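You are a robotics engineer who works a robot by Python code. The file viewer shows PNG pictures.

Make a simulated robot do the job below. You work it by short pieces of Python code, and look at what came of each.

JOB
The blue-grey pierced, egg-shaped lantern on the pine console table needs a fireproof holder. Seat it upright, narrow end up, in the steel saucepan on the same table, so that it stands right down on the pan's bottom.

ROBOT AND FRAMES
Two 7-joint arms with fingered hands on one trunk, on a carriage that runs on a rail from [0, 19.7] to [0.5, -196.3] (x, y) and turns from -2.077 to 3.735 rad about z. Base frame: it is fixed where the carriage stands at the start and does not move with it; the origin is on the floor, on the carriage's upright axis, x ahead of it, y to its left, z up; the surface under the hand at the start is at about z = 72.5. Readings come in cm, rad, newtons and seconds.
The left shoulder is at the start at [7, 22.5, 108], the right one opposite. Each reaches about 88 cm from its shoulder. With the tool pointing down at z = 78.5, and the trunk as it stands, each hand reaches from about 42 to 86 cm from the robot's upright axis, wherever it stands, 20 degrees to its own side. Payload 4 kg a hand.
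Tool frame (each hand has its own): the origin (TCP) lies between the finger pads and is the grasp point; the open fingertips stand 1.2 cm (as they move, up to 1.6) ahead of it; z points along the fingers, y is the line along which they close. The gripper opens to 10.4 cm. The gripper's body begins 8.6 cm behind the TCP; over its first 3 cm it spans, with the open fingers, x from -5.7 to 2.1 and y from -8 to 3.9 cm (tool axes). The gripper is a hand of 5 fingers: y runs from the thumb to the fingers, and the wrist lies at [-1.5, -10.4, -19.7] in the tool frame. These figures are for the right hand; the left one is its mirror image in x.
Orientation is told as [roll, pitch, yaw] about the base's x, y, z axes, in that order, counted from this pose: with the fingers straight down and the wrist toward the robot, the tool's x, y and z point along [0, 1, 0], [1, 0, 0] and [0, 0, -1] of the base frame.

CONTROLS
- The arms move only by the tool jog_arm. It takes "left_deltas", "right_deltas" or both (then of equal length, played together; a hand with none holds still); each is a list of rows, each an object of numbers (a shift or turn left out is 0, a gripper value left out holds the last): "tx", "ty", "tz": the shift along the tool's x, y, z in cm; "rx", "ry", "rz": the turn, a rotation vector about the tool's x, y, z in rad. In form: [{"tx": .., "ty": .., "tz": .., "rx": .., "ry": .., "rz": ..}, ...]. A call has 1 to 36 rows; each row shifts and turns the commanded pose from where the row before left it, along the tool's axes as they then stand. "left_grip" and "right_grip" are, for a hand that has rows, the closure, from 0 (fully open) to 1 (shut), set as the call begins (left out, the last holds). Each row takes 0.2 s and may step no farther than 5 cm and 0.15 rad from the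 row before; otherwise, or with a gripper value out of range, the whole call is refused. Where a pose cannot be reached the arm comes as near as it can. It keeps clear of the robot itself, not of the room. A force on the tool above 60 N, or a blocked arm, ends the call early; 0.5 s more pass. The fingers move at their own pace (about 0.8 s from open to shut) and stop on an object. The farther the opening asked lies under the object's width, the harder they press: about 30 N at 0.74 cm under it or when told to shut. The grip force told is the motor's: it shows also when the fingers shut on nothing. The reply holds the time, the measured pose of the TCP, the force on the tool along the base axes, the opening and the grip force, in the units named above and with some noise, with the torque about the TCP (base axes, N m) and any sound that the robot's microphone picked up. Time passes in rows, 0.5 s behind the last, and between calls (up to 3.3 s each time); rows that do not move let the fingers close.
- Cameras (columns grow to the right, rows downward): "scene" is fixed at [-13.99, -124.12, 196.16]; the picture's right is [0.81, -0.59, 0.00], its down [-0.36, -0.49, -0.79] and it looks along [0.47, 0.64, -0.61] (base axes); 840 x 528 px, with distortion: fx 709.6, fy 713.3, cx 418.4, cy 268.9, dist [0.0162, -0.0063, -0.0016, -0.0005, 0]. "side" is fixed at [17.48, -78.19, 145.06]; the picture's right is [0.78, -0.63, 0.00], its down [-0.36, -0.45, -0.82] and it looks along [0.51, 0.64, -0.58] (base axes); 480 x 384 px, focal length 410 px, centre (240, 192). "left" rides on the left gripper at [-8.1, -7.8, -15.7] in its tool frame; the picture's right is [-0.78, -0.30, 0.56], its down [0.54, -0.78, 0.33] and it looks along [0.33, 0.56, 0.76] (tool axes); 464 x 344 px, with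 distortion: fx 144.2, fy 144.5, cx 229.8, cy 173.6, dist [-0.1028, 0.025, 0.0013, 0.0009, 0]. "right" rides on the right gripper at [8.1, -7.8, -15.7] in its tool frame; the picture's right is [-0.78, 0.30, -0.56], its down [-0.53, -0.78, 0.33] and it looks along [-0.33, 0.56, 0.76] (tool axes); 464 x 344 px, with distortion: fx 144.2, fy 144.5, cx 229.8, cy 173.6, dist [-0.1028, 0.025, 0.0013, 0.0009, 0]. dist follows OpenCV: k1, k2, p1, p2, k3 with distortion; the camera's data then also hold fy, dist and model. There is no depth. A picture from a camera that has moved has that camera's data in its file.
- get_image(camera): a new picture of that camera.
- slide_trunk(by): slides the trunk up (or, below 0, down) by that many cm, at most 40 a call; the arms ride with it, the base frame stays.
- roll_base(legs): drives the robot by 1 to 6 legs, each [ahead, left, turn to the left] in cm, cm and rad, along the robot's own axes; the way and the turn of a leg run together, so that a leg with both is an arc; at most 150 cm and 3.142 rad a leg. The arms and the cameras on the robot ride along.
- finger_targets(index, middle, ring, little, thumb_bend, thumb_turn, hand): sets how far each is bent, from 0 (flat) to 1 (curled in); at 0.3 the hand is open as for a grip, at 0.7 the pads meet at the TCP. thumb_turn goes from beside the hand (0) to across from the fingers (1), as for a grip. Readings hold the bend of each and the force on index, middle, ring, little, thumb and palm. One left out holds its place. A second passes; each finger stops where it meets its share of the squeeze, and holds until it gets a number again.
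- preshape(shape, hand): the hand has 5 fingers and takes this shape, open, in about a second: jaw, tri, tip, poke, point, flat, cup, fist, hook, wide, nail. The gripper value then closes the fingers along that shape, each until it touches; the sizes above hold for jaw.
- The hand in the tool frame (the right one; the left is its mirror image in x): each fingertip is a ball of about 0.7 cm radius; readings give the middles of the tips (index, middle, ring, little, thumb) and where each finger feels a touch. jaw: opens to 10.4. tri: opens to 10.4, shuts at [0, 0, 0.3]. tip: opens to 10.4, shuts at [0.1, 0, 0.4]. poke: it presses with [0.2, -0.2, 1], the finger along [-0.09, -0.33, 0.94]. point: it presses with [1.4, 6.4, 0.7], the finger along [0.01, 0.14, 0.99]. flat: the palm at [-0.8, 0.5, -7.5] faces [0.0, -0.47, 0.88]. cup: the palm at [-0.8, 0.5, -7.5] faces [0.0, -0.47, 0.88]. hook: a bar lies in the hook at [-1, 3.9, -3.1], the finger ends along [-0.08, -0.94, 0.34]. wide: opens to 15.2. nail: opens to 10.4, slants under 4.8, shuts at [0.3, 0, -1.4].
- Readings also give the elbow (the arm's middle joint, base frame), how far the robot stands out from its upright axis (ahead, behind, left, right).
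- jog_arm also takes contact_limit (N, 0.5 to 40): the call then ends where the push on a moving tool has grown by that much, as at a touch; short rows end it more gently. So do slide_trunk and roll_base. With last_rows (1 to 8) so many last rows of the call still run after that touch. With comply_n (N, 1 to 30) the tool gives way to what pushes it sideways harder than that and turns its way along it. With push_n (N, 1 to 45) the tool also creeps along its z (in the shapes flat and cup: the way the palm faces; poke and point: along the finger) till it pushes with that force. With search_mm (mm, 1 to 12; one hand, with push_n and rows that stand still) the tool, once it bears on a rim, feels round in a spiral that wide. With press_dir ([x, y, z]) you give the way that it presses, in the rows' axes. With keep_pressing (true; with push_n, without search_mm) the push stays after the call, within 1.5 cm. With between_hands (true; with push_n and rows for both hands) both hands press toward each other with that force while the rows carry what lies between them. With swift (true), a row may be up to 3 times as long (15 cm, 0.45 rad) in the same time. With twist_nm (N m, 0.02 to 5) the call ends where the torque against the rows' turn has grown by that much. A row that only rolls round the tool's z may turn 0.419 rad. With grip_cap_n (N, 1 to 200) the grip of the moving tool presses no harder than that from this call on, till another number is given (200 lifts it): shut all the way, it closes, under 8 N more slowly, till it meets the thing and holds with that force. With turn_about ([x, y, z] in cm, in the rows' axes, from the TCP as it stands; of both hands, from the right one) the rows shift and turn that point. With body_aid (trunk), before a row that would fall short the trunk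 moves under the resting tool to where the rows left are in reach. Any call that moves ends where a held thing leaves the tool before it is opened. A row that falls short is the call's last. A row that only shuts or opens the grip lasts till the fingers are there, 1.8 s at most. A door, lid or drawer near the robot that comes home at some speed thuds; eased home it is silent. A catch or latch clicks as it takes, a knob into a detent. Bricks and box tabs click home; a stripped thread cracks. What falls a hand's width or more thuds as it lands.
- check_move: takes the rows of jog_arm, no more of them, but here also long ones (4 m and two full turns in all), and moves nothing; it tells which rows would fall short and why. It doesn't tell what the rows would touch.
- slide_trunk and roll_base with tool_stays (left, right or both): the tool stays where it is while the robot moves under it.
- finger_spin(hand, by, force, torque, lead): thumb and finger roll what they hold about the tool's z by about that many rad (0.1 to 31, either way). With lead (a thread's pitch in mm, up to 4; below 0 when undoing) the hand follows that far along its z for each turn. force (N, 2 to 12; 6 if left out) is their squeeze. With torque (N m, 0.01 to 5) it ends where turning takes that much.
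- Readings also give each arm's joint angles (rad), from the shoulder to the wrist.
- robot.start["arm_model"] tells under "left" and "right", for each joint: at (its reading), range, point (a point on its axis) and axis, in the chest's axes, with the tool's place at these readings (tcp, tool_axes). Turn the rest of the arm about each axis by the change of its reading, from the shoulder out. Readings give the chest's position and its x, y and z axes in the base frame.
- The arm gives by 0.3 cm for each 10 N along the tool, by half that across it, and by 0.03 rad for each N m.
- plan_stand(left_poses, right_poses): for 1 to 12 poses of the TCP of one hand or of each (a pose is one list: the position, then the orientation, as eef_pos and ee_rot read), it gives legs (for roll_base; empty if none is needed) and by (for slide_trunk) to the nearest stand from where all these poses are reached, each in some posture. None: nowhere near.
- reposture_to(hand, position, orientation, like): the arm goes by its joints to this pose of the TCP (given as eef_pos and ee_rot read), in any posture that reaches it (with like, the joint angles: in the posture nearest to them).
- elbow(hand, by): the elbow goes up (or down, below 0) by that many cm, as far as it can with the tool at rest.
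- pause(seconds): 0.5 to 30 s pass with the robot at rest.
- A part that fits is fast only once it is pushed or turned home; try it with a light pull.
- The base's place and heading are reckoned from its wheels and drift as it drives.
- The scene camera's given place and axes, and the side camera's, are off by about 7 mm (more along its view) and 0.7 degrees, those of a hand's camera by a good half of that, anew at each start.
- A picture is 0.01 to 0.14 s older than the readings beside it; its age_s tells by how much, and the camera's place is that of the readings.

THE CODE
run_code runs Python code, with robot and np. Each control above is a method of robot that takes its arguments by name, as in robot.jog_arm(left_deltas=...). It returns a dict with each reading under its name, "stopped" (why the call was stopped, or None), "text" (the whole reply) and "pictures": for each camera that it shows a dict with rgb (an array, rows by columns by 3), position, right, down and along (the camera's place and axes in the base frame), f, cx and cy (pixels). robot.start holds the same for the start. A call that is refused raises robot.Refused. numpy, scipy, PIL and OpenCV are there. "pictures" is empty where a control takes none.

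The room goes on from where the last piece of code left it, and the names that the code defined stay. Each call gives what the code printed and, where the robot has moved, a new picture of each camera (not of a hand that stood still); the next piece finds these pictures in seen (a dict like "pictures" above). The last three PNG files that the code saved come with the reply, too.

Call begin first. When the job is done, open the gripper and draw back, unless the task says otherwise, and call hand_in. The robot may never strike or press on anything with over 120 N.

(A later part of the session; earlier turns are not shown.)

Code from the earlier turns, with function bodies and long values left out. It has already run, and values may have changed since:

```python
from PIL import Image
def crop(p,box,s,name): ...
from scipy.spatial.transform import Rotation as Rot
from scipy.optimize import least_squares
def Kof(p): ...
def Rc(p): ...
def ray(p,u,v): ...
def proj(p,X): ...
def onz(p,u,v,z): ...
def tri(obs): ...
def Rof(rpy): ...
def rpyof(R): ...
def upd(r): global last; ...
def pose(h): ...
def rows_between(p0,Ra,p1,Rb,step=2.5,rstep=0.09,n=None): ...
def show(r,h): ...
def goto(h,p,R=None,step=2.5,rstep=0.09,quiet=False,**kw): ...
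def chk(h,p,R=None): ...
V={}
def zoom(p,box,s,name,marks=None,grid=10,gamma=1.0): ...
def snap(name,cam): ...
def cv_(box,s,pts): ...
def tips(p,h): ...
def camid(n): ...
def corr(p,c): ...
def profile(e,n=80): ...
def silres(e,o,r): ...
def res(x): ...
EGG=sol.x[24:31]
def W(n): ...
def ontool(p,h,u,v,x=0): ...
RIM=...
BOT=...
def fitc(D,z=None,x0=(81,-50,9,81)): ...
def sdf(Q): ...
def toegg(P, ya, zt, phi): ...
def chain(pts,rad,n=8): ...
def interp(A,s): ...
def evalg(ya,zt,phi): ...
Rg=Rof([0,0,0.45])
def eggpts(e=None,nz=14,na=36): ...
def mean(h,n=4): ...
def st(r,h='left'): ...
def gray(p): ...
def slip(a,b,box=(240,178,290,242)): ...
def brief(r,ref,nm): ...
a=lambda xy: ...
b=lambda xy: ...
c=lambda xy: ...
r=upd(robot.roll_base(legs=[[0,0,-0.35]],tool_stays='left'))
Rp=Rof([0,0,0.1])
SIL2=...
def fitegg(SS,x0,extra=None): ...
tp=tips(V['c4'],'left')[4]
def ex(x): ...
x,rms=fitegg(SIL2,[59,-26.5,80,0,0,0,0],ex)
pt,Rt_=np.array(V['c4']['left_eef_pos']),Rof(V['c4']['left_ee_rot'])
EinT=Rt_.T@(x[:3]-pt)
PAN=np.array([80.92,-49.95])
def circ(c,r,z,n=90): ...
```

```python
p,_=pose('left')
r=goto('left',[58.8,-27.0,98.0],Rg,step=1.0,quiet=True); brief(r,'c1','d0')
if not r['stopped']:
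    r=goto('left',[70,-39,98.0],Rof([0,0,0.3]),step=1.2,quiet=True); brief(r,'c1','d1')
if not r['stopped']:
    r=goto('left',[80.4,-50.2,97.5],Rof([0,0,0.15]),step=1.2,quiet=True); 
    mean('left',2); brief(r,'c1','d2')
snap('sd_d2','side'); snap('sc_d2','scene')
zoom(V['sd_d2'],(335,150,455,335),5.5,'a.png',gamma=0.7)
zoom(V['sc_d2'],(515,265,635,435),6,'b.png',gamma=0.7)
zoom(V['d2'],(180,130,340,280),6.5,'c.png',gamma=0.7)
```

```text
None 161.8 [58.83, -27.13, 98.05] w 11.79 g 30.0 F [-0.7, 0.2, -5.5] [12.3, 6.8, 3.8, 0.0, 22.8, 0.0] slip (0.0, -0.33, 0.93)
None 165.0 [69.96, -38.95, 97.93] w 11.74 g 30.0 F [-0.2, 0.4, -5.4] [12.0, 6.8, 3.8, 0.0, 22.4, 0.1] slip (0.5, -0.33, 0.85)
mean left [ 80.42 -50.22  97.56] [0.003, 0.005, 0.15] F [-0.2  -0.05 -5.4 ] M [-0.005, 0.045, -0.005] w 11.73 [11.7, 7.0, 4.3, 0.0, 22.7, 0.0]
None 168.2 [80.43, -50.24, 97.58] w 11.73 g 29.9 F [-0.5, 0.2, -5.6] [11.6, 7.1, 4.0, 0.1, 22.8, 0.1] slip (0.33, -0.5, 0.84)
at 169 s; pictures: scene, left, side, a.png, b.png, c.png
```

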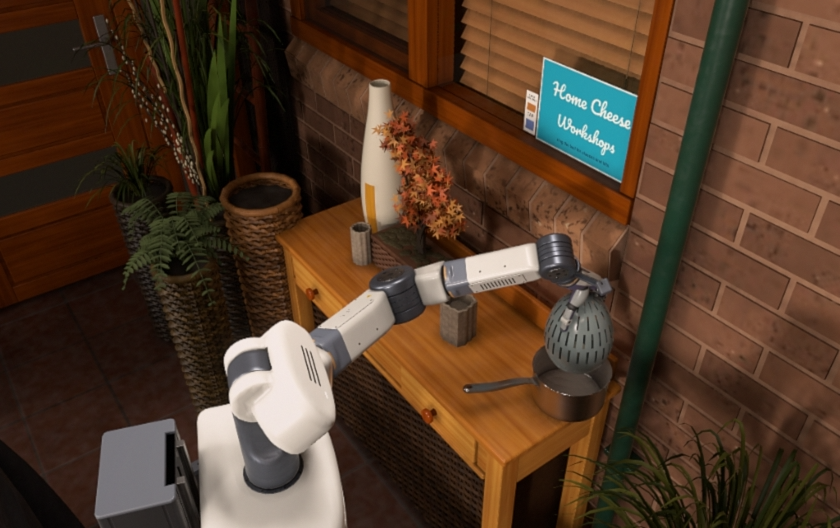

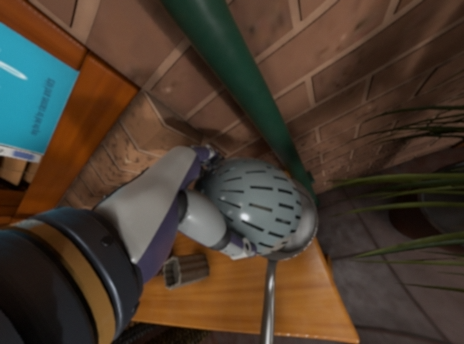

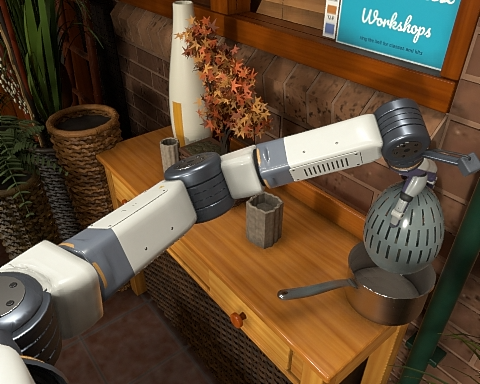

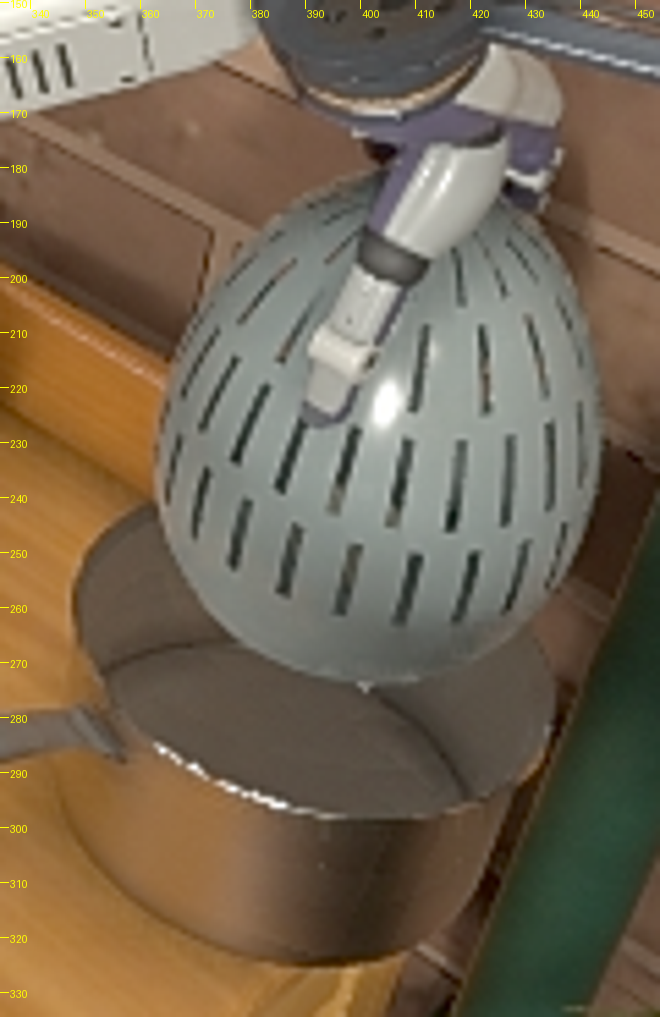

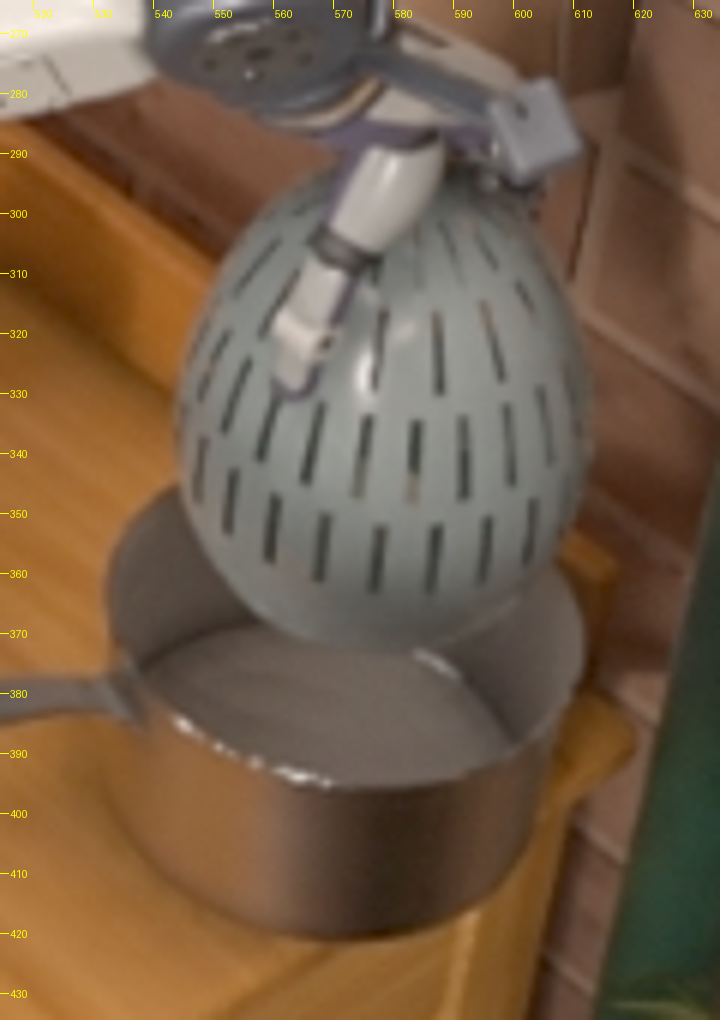

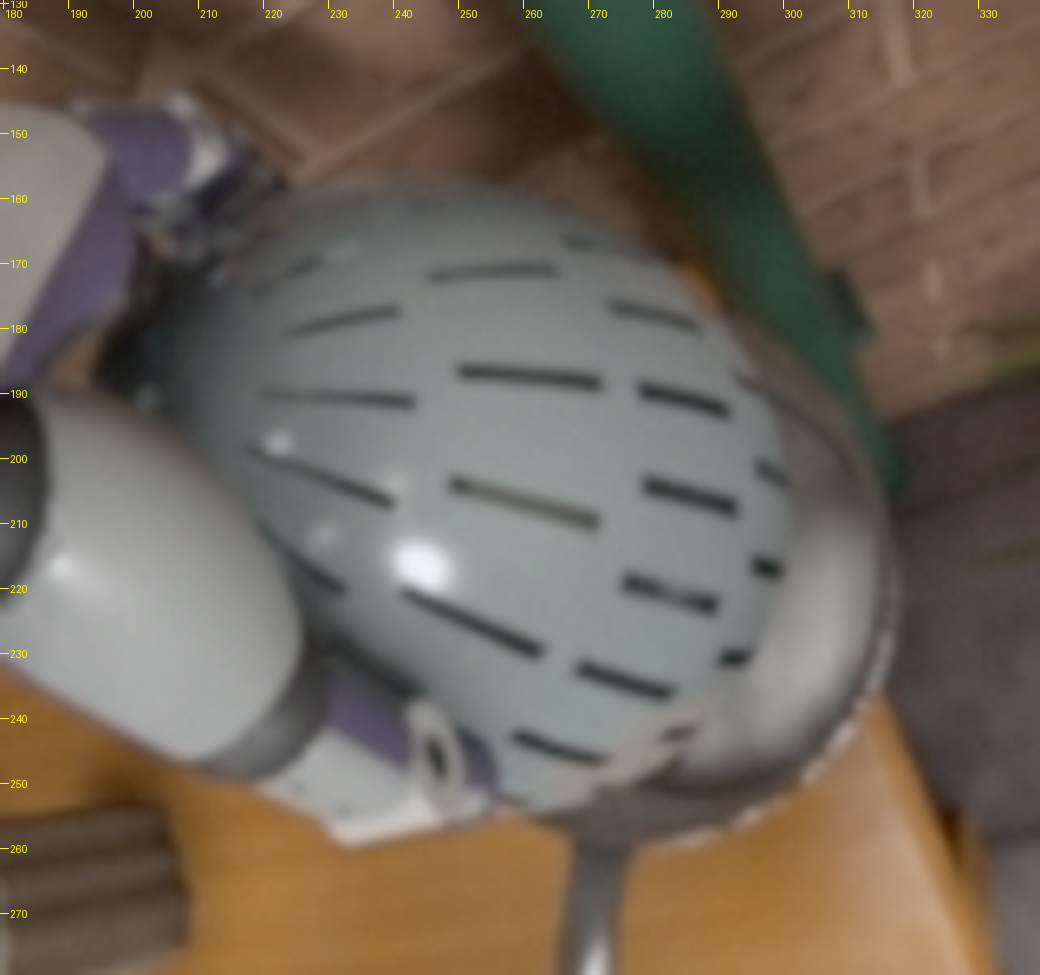

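```python
RIM2=dict(RIM); BOT2=dict(BOT)
RIM2['c4']=cv_((300,0),4.5,[(380,8),(300,65),(230,115),(160,185),(118,250),(105,300),(125,355),(170,387),(250,412),(340,420),(440,410),(560,380),(650,348),(730,315)])
BOT2['c4']=cv_((300,0),4.5,[(165,525),(240,565),(320,577),(430,568),(530,540),(620,505),(690,460)])
RIM2['d2']=cv_((180,130),6.5,[(790,350),(850,420),(890,510),(900,590),(890,670),(850,745),(790,800),(720,835),(650,850)])
def camid(n): return 0 if n.startswith('sc') else 1 if n.startswith('sd') else 3 if n[0]=='r' else 2
SIL3={'sd_d2':cv_((335,150),5.5,[(370,174),(290,210),(220,280),(175,360),(156,450),(165,530),(205,607),(280,662),(380,684),(470,668),(540,612),(585,530),(602,440),(595,350),(565,265),(520,210)]),
'sc_d2':cv_((515,265),6,[(325,172),(260,210),(205,300),(177,400),(182,490),(215,570),(280,630),(380,655),(470,635),(545,570),(585,480),(591,400),(575,310),(540,230)]),
'd2':cv_((180,130),6.5,[(330,182),(430,175),(530,190),(630,235),(720,315),(775,410),(792,520),(775,620),(725,710),(660,775),(570,810)])}
# redo the egg fit (camid fixed for the new names)
x,rms=fitegg(SIL2,[59,-26.5,80,0,0,0,0],ex); print('c4 fit',np.round(x,3).tolist(),rms, Rt_.T@(x[:3]-pt))
tp2=tips(V['d2'],'left')[4]
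def ex2(x):
    q=tp2-[x[5],x[6],0]
    return list((proj(W('sd_d2'),q)[0]-cv_((335,150),5.5,[(328,403)])[0])/0.7)+list((proj(W('sc_d2'),q)[0]-cv_((515,265),6,[(296,381)])[0])/0.7)
x2,rms=fitegg(SIL3,[81,-50,91,0,0,0,0],ex2); pt2,Rt2=np.array(V['d2']['left_eef_pos']),Rof(V['d2']['left_ee_rot'])
print('d2 fit',np.round(x2,3).tolist(),rms,Rt2.T@(x2[:3]-pt2))
def fp(x):
    out=[]
    for D,r_,z in ((RIM2,x[2],x[3]),(BOT2,x[4],72.7)):
        for n,pts in D.items():
            off=np.array([x[5],x[6]]) if camid(n)==2 else 0
            for u,v in pts: out.append((np.hypot(*(onz(W(n),u,v,z)[:2]-x[:2]-off))-r_)/0.15)
    return out+list((x[5:7]-x2[5:7])/0.4)
s=least_squares(fp,[81,-50,9,82,8.2,0,0]); print('pan',s.x,np.sqrt(np.mean(s.fun**2)),'in odom frame',s.x[:2]+s.x[5:7])
for n in RIM2: print(n,fitc({n:RIM2[n]},s.x[3]), fitc({n:BOT2[n]},72.7) if n in BOT2 else '')
```

```text
c4 fit [59.167, -26.18, 79.352, 0.035, -0.034, -0.401, -0.118] 0.9185639559507583 [0.44 0.95 7.42]
d2 fit [81.424, -49.799, 89.917, 0.003, -0.039, -0.471, -0.197] 0.9882298270513963 [0.25 1.1  7.63]
pan [ 81.05 -49.91   8.97  82.1    8.12  -0.39   0.08] 1.065178049181086 in odom frame [ 80.66 -49.82]
sd2 (array([ 81.03, -49.75,   8.9 ,  82.1 ]), np.float64(0.11112823802839489)) (array([ 81.41, -49.56,   8.45,  72.7 ]), np.float64(0.02064471763194072))
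sc2 (array([ 80.91, -49.97,   8.95,  82.1 ]), np.float64(0.11603796901489007)) (array([ 81.07, -49.73,   8.28,  72.7 ]), np.float64(0.04830429074418313))
r1 (array([ 81.23, -50.1 ,   9.05,  82.1 ]), np.float64(0.1404447503415722)) (array([ 81.19, -50.04,   8.26,  72.7 ]), np.float64(0.05152552396378654))
c4 (array([ 80.58, -49.71,   8.96,  82.1 ]), np.float64(0.06823287597635502)) (array([ 81.31, -50.  ,   8.66,  72.7 ]), np.float64(0.04507297494104952))
d2 (array([ 80.72, -50.12,   8.81,  82.1 ]), np.float64(0.04957775563207997))
at 169 s; pictures: none, as the robot has not moved
```

```python
p,_=pose('left'); Rp=Rof([0,0.03,0.15]); tgt=np.array([80.42-0.57,-50.22-0.15,0])
r=goto('left',tgt+[0,0,96.5],Rp,step=0.4,quiet=True); print(r['stopped'])
r=goto('left',tgt+[0,0,89.5],Rp,step=0.4,quiet=True,contact_limit=2.5); 
mean('left',2); brief(r,'d2','e1')
snap('sd_e1','side'); snap('sc_e1','scene')
zoom(V['sd_e1'],(335,180,455,335),6.5,'a.png',gamma=0.7)
zoom(V['sc_e1'],(515,290,635,435),7,'b.png',gamma=0.7)
zoom(V['e1'],(180,130,340,280),6.5,'c.png',gamma=0.7)
```

```text
None
mean left [ 79.92 -50.38  89.49] [0.002, 0.028, 0.146] F [ 0.2   0.15 -5.15] M [0.0, 0.035, -0.005] w 11.74 [12.2, 7.7, 1.8, 0.1, 21.6, 0.0]
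None 174.6 [79.91, -50.4, 89.49] w 11.73 g 30.5 F [0.0, 0.1, -5.8] [11.4, 7.0, 4.3, 0.1, 22.3, 0.0] slip (0.17, -0.17, 0.94)
at 176 s; pictures: scene, left, side, a.png, b.png, c.png
```

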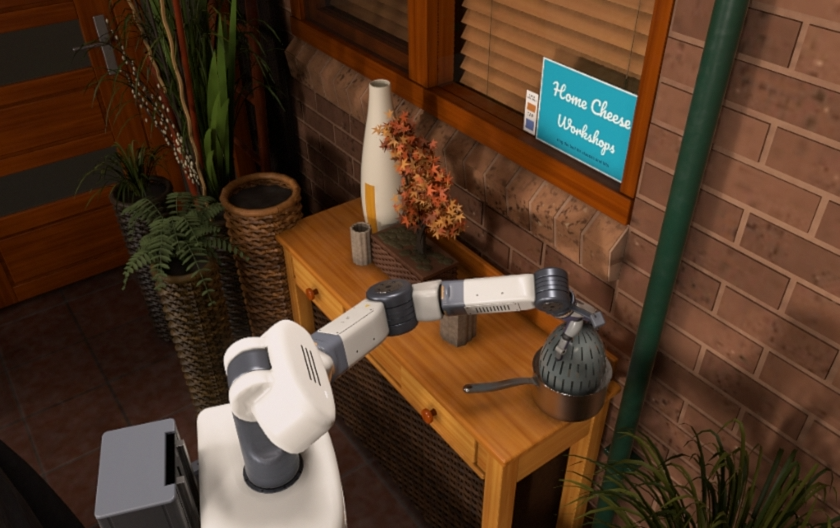

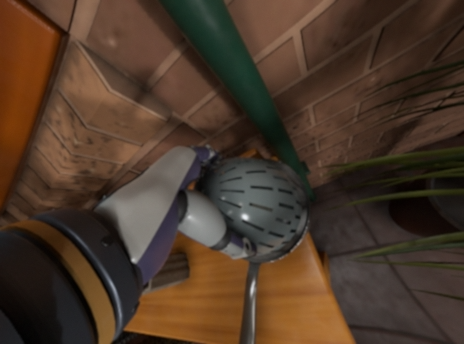

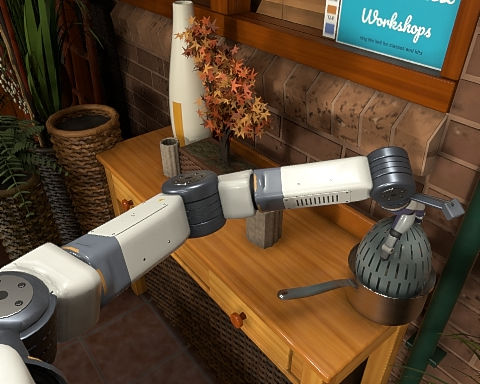

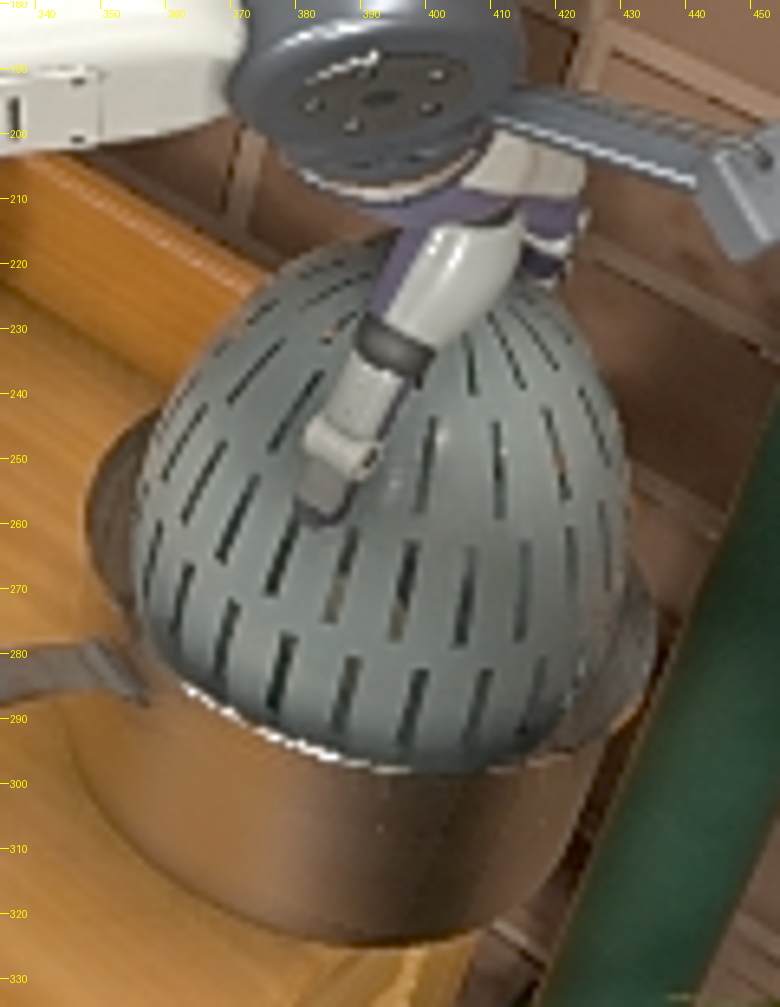

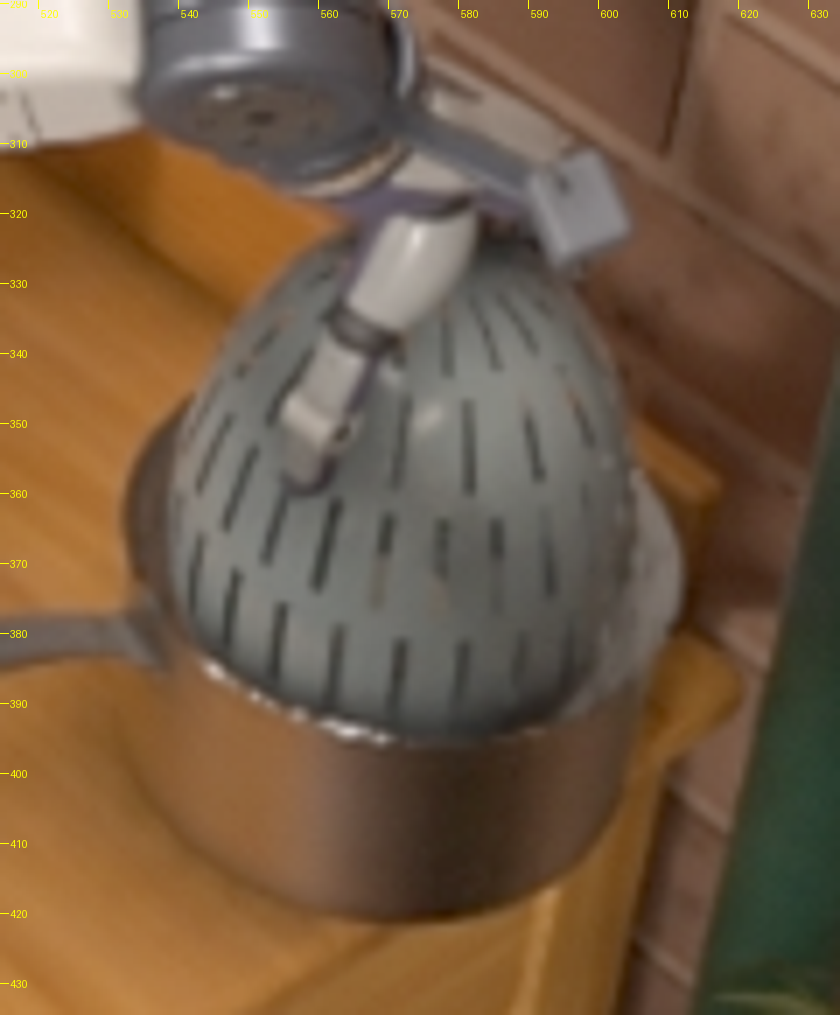

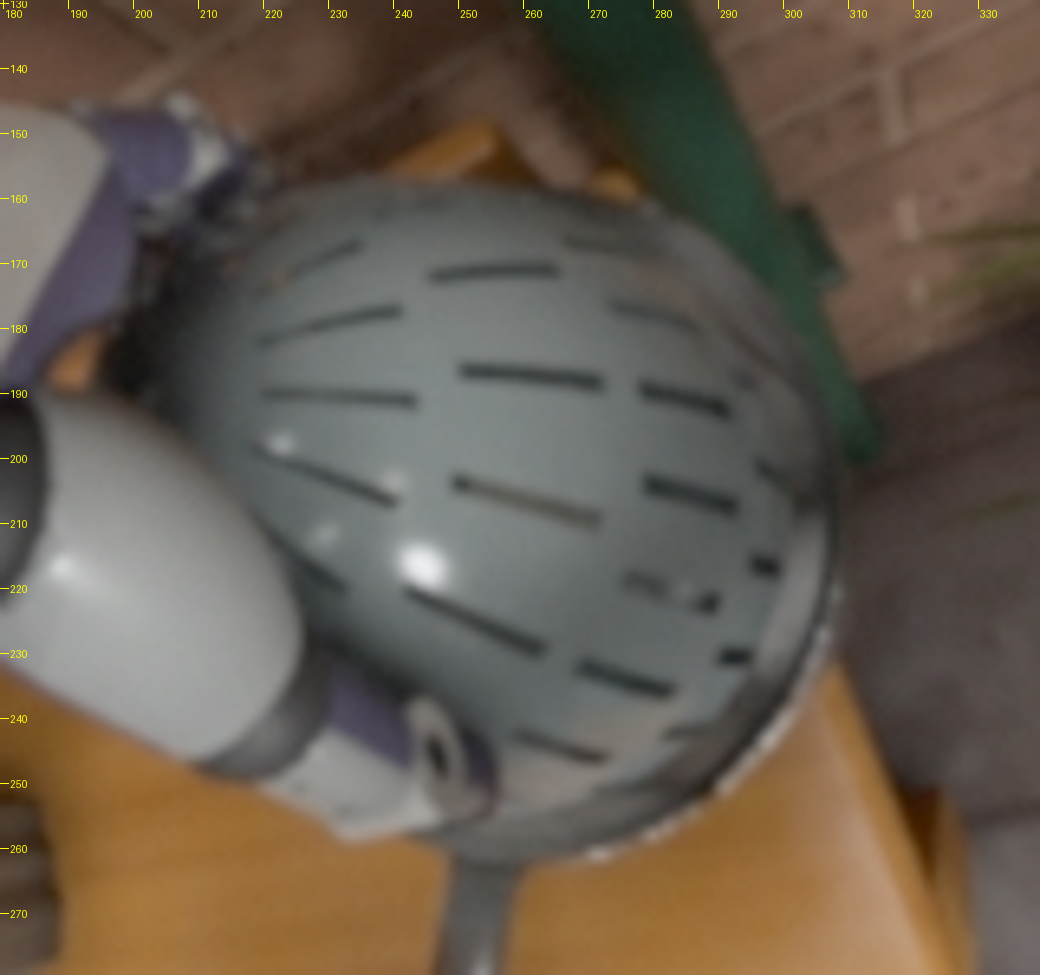

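```python
r=goto('left',tgt+[0,0,86.6],Rp,step=0.3,quiet=True,contact_limit=2.5); print(r['stopped'],r['left_eef_pos'])
if not r['stopped']:
    r=upd(robot.jog_arm(left_deltas=[{'tz':0.1}]*22,contact_limit=5.5)); 
st(r)
mean('left',2); brief(r,'d2','e2')
```

```text
None [79.79, -50.18, 86.42]
stopped: stopped in row 12 (left hand): the force on the tool changed by as much as was asked; the commanded pose now lies on the row's line, as far along as the tool got t 181.0
   left_eef_pos: [79.68, -50.29, 85.87]
   left_ee_rot: [0.004, 0.028, 0.155]
   left_ft_force: [1.0, -0.3, -3.4]
   left_moment: [0.06, -0.02, 0.0]
   left_gripper_width: 11.74
   left_gripper_force: 29.7
   left_bend: [0.26, 0.25, 0.28, 0.25, 0.38, 0.98]
   left_finger forces: [11.7, 7.7, 3.7, 0.0, 22.4, 0.0]
   left_fingertips: [[-0.66, 6.65, -0.33], [1.04, 6.8, -0.26], [2.7, 6.32, -0.19], [4.32, 6.16, -2.36], [-0.02, -5.8, 0.1]]
   left_touch: [[-0.64, 6.27, -0.12], [1.16, 6.46, -0.02], [2.64, 5.92, 0.03], -, [0.01, -5.25, 0.28]]
mean left [ 79.63 -50.28  85.87] [0.004, 0.026, 0.154] F [ 0.   -0.75 -2.05] M [0.06, -0.02, 0.0] w 11.78 [11.5, 7.8, 4.1, 0.1, 22.9, 0.0]
stopped in row 12 (left hand): the force on the tool changed by as much as was asked; the commanded pose now lies on the row's line, as far along as the tool got 181.0 [79.68, -50.29, 85.87] w 11.74 g 29.7 F [1.0, -0.3, -3.4] [11.7, 7.7, 3.7, 0.0, 22.4, 0.0] slip (0.17, 0.17, 0.84)
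at 182 s; pictures: scene, left, side
```

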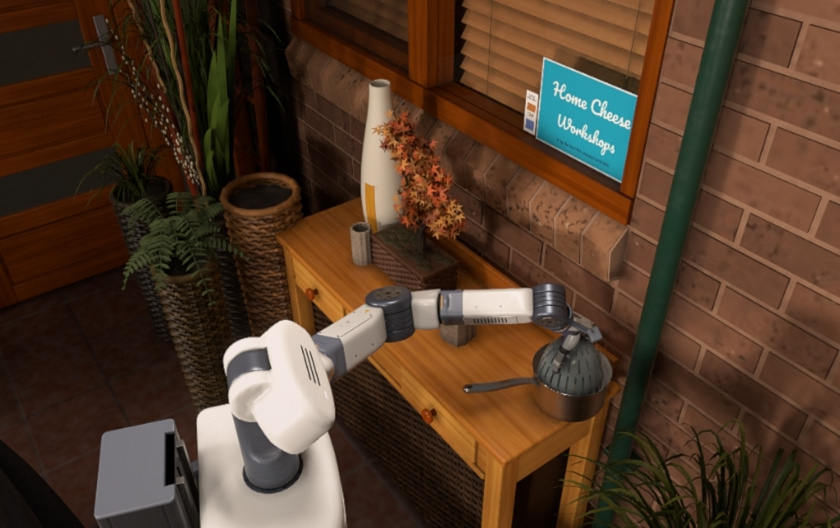

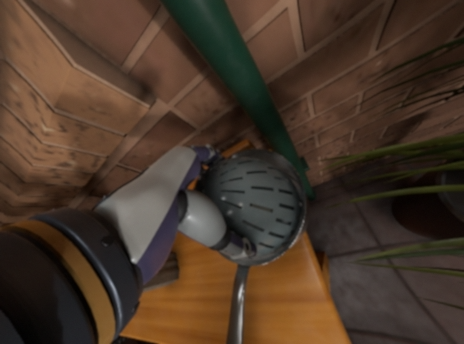

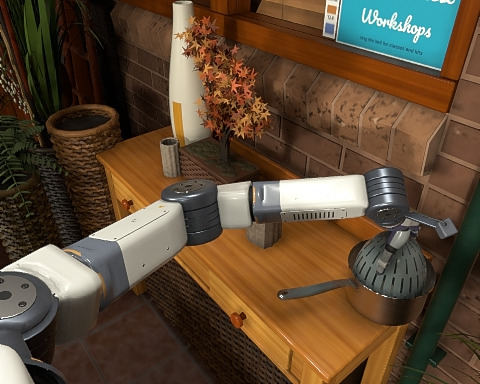

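```python
for i in range(4):
    r=upd(robot.jog_arm(left_deltas=[{'tz':0.08}]+[{}]*4)); print(r['left_eef_pos'],r['left_mean force'],r['left_moment'])
    if r['left_mean force'][2]>-0.6: break
r=upd(robot.jog_arm(left_deltas=[{}]*5,left_grip=1,grip_cap_n=8)); print(r['stopped'],r['left_eef_pos'],r['left_mean force'],r['left_finger forces'])
r=upd(robot.jog_arm(left_deltas=[{}]*6,left_grip=0)); st(r)
snap('e3','left'); print(slip('e2','e3'))
```

```text
[79.63, -50.27, 85.87] [0.21, -0.8, -2.43] [0.03, -0.02, -0.01]
[79.66, -50.33, 85.83] [0.38, -1.26, -0.88] [0.05, -0.05, -0.04]
[79.76, -50.42, 85.7] [0.06, -1.69, -0.19] [0.05, -0.08, -0.03]
None [79.75, -50.39, 85.72] [0.54, -1.26, -0.25] [1.3, 1.7, 1.0, 0.0, 3.9, 0.0]
stopped: None t 189.9
   left_eef_pos: [79.75, -50.37, 85.65]
   left_ee_rot: [0.001, 0.029, 0.155]
   left_ft_force: [-0.3, 0.0, 0.1]
   left_mean force: [-0.01, -0.09, 0.07]
   left_moment: [-0.03, 0.03, -0.01]
   left_gripper_width: 15.21
   left_gripper_force: 0.2
   left_bend: [0.15, 0.16, 0.13, 0.02, 0.0, 1.0]
   left_finger forces: [0.1, 0.0, 0.0, 0.1, 0.1, 0.1]
   left_fingertips: [[-0.64, 8.2, -1.39], [1.08, 8.33, -1.31], [2.81, 8.41, -1.62], [4.51, 7.49, -3.48], [0.03, -8.27, -1.46]]
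(0.67, 0.67, 0.86)
at 190 s; pictures: scene, left, side
```

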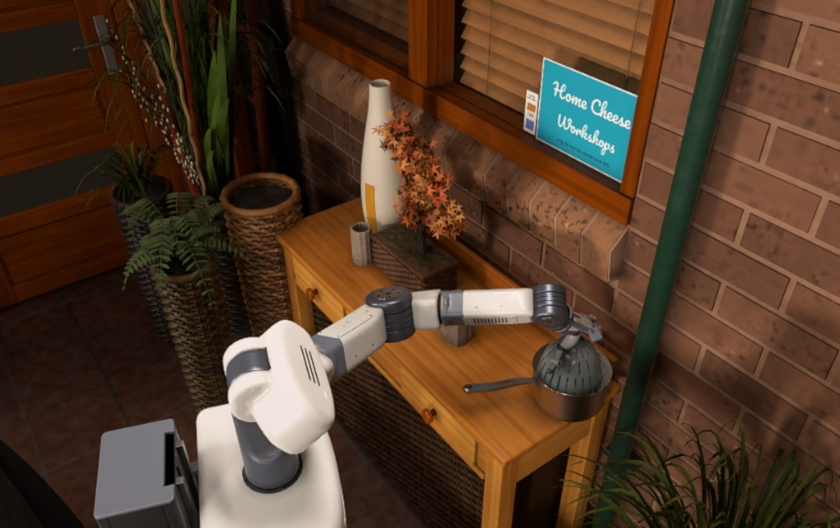

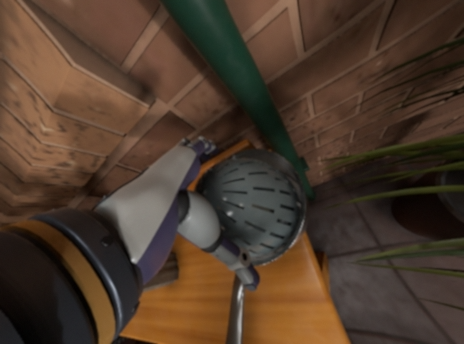

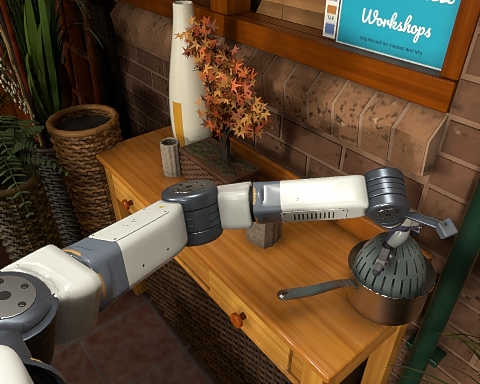

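```python
r=goto('left',[79.6,-50.3,97],Rp,step=1.0,quiet=True,contact_limit=4); print(r['stopped'])
snap('f1','left')
if not r['stopped']:
    r=goto('left',[68,-40,101],Rof([0,0,0.2]),step=1.5,quiet=True,contact_limit=6); print(r['stopped'])
    robot.pause(seconds=0.5); snap('f2','left')
    r=goto('left',[55,-33,103],Rof([0,0,0.0]),step=1.5,contact_limit=6)
    robot.pause(seconds=2); snap('f3','left')
snap('sd_f','side'); snap('sc_f','scene')
zoom(V['sd_f'],(335,205,455,335),7.5,'a.png',gamma=0.7)
zoom(V['sc_f'],(515,310,635,435),7.5,'b.png',gamma=0.7)
zoom(V['f2'],(250,60,430,240),5.5,'c.png',gamma=0.7)
```

```text
None
None
stopped: None | t 208.9
   left eef_pos [55.08, -33.17, 102.73]
   left ee_rot [0.006, -0.007, 0.01]
   left ft_force [0.1, 0.2, 0.6]
   left moment [-0.02, -0.01, 0.0]
   left gripper_width 15.21
   left gripper_force 0.2
   left bend [0.15, 0.16, 0.13, 0.02, 0.0, 1.0]
   left finger forces [0.0, 0.1, 0.0, 0.0, 0.0, 0.0]
   left joint angles [1.288, 1.684, -0.846, 2.169, 1.354, -1.491, 0.836]
   left elbow [24.49, -9.74, 111.18]
   base [0.31, -61.27, -0.351] chest [0.01, -61.02, 109.22]
at 211 s; pictures: scene, left, side, a.png, b.png, c.png
```

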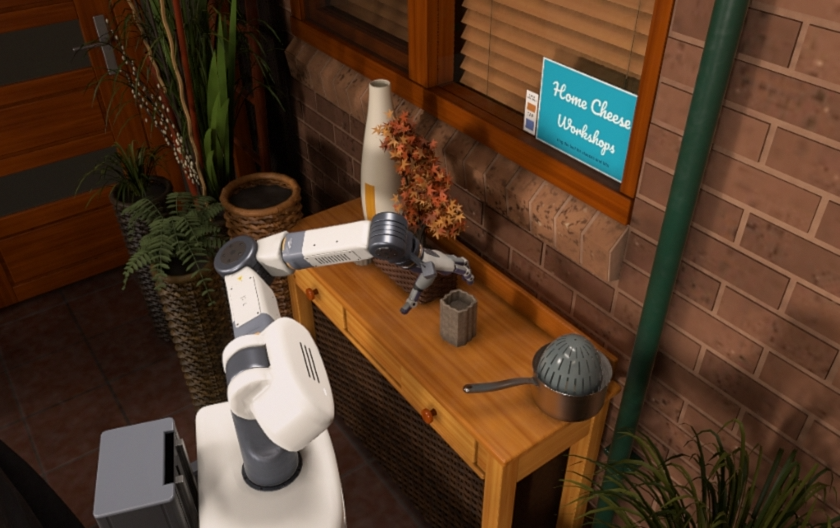

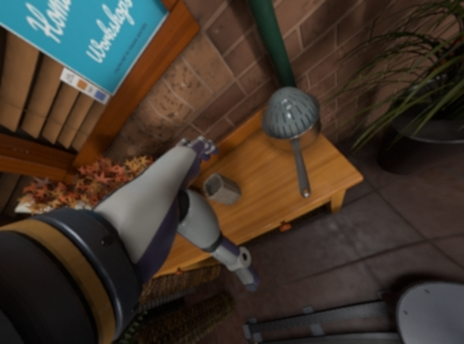

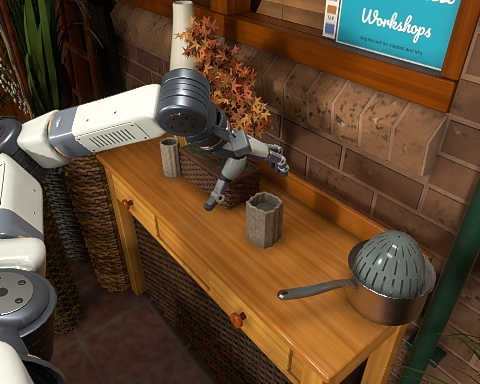

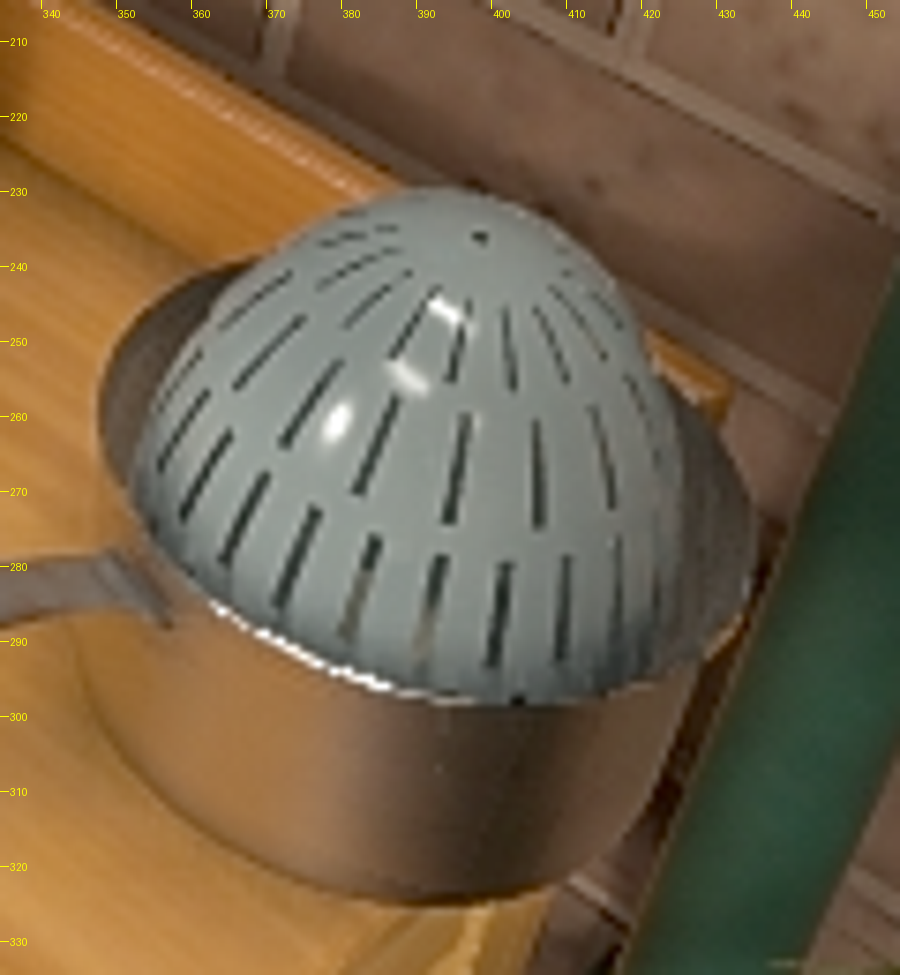

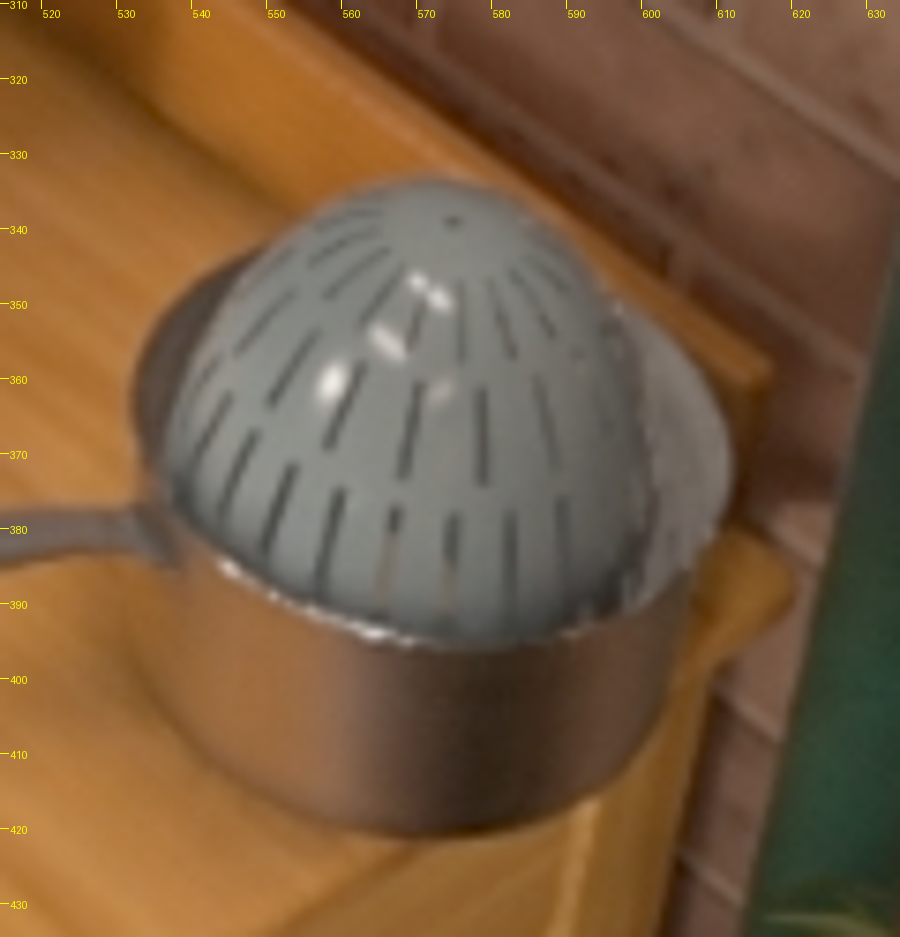

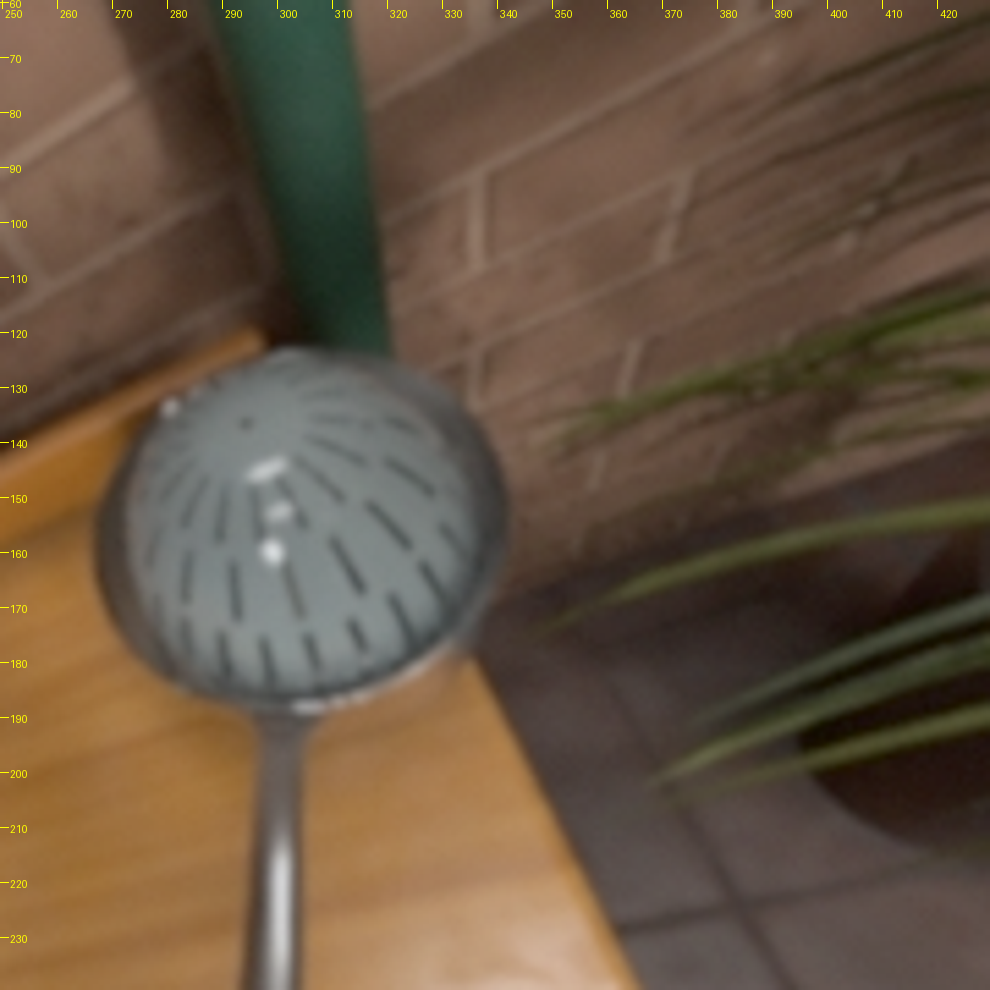

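```python
wf=W('f2'); wf['position']=wf['position']+np.array([0.4,0.05,0])
T=tri([(W('sd_f'),*cv_((335,205),7.5,[(480,237)])[0]),(W('sc_f'),*cv_((515,310),7.5,[(452,222)])[0]),(wf,*cv_((250,60),5.5,[(246,424)])[0])]); print('top',T,'top on table was',EGG[4])
SIL4={'sd_f':cv_((335,205),7.5,[(430,186),(340,210),(260,262),(190,345),(140,455),(520,208),(600,275),(650,355),(680,450),(683,550)]),
'sc_f':cv_((515,310),7.5,[(420,178),(330,200),(255,262),(195,360),(165,450),(510,200),(580,265),(630,355),(652,460)]),
'f2':cv_((250,60),5.5,[(128,520),(145,445),(215,380),(400,390),(455,460),(474,530),(140,600)])}
def ex4(x):
    top=x[:3]+Rot.from_rotvec([x[3],x[4],0]).as_matrix()@[0,0,EGG[4]-EGG[3]]
    return list((top-[x[5],x[6],0]-T[0])/0.2)+list((x[5:7]-[-0.4,-0.1])/0.2)
x4,rms=fitegg(SIL4,[80.5,-50,78.5,0,0,-0.4,-0.1],ex4); print(np.round(x4,3).tolist(),rms,'lean deg',np.degrees(np.hypot(x4[3],x4[4])))
d=np.abs(V['sd_f']['rgb'].astype(int)-V['sd2']['rgb'].astype(int)).sum(2).clip(0,255).astype(np.uint8)
Image.fromarray(np.hstack([V['sd0']['rgb'],V['sd_f']['rgb']])).resize((1680,672),Image.LANCZOS).save('a.png')
```

```text
top (array([ 80.57, -49.93,  90.77]), [0.07, 0.16, 0.19]) top on table was 90.33996127455555
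[80.313, -50.094, 78.114, -0.025, 0.006, -0.146, -0.049] 0.9654300626225859 lean deg 1.4447129045553908
at 211 s; pictures: a.png
```

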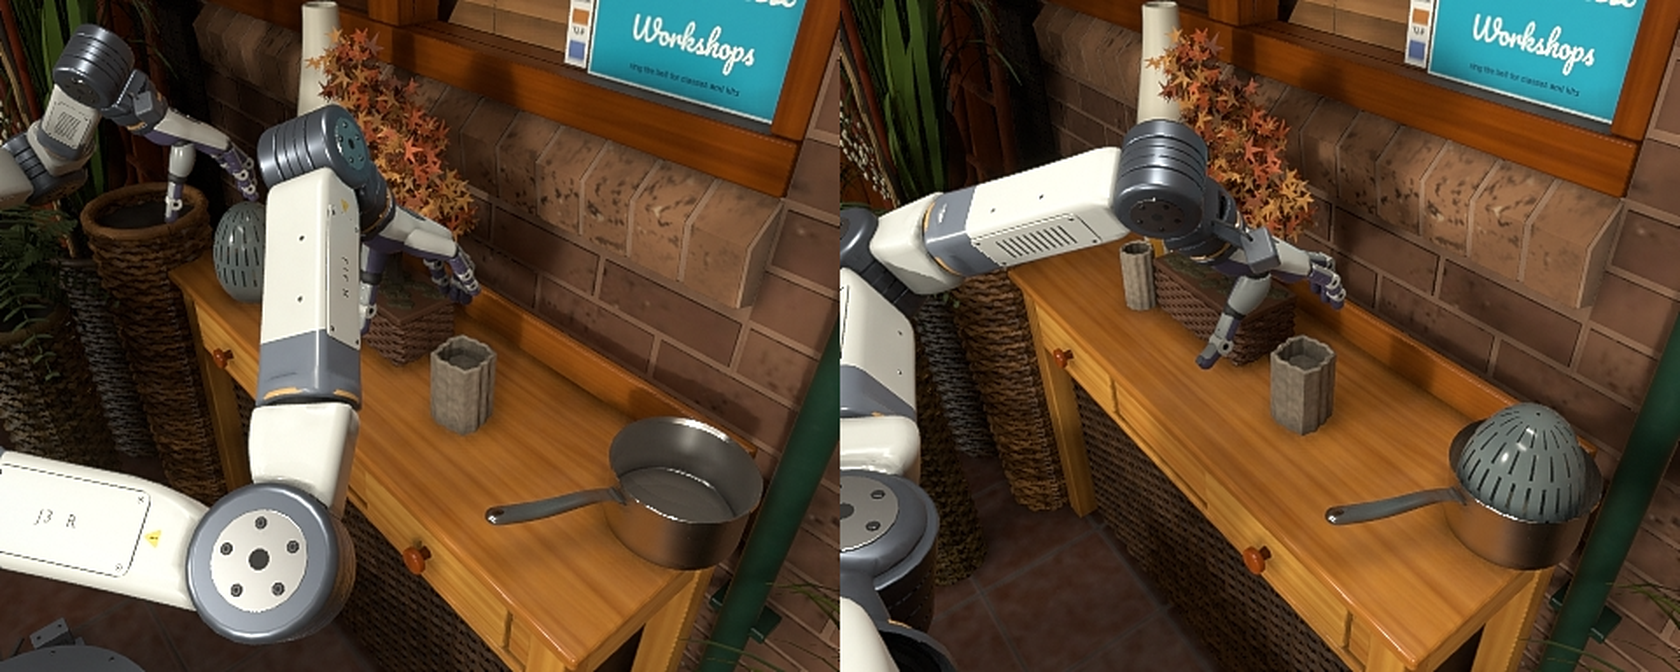

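Request:
hand_in()

```text
Handed in.
```

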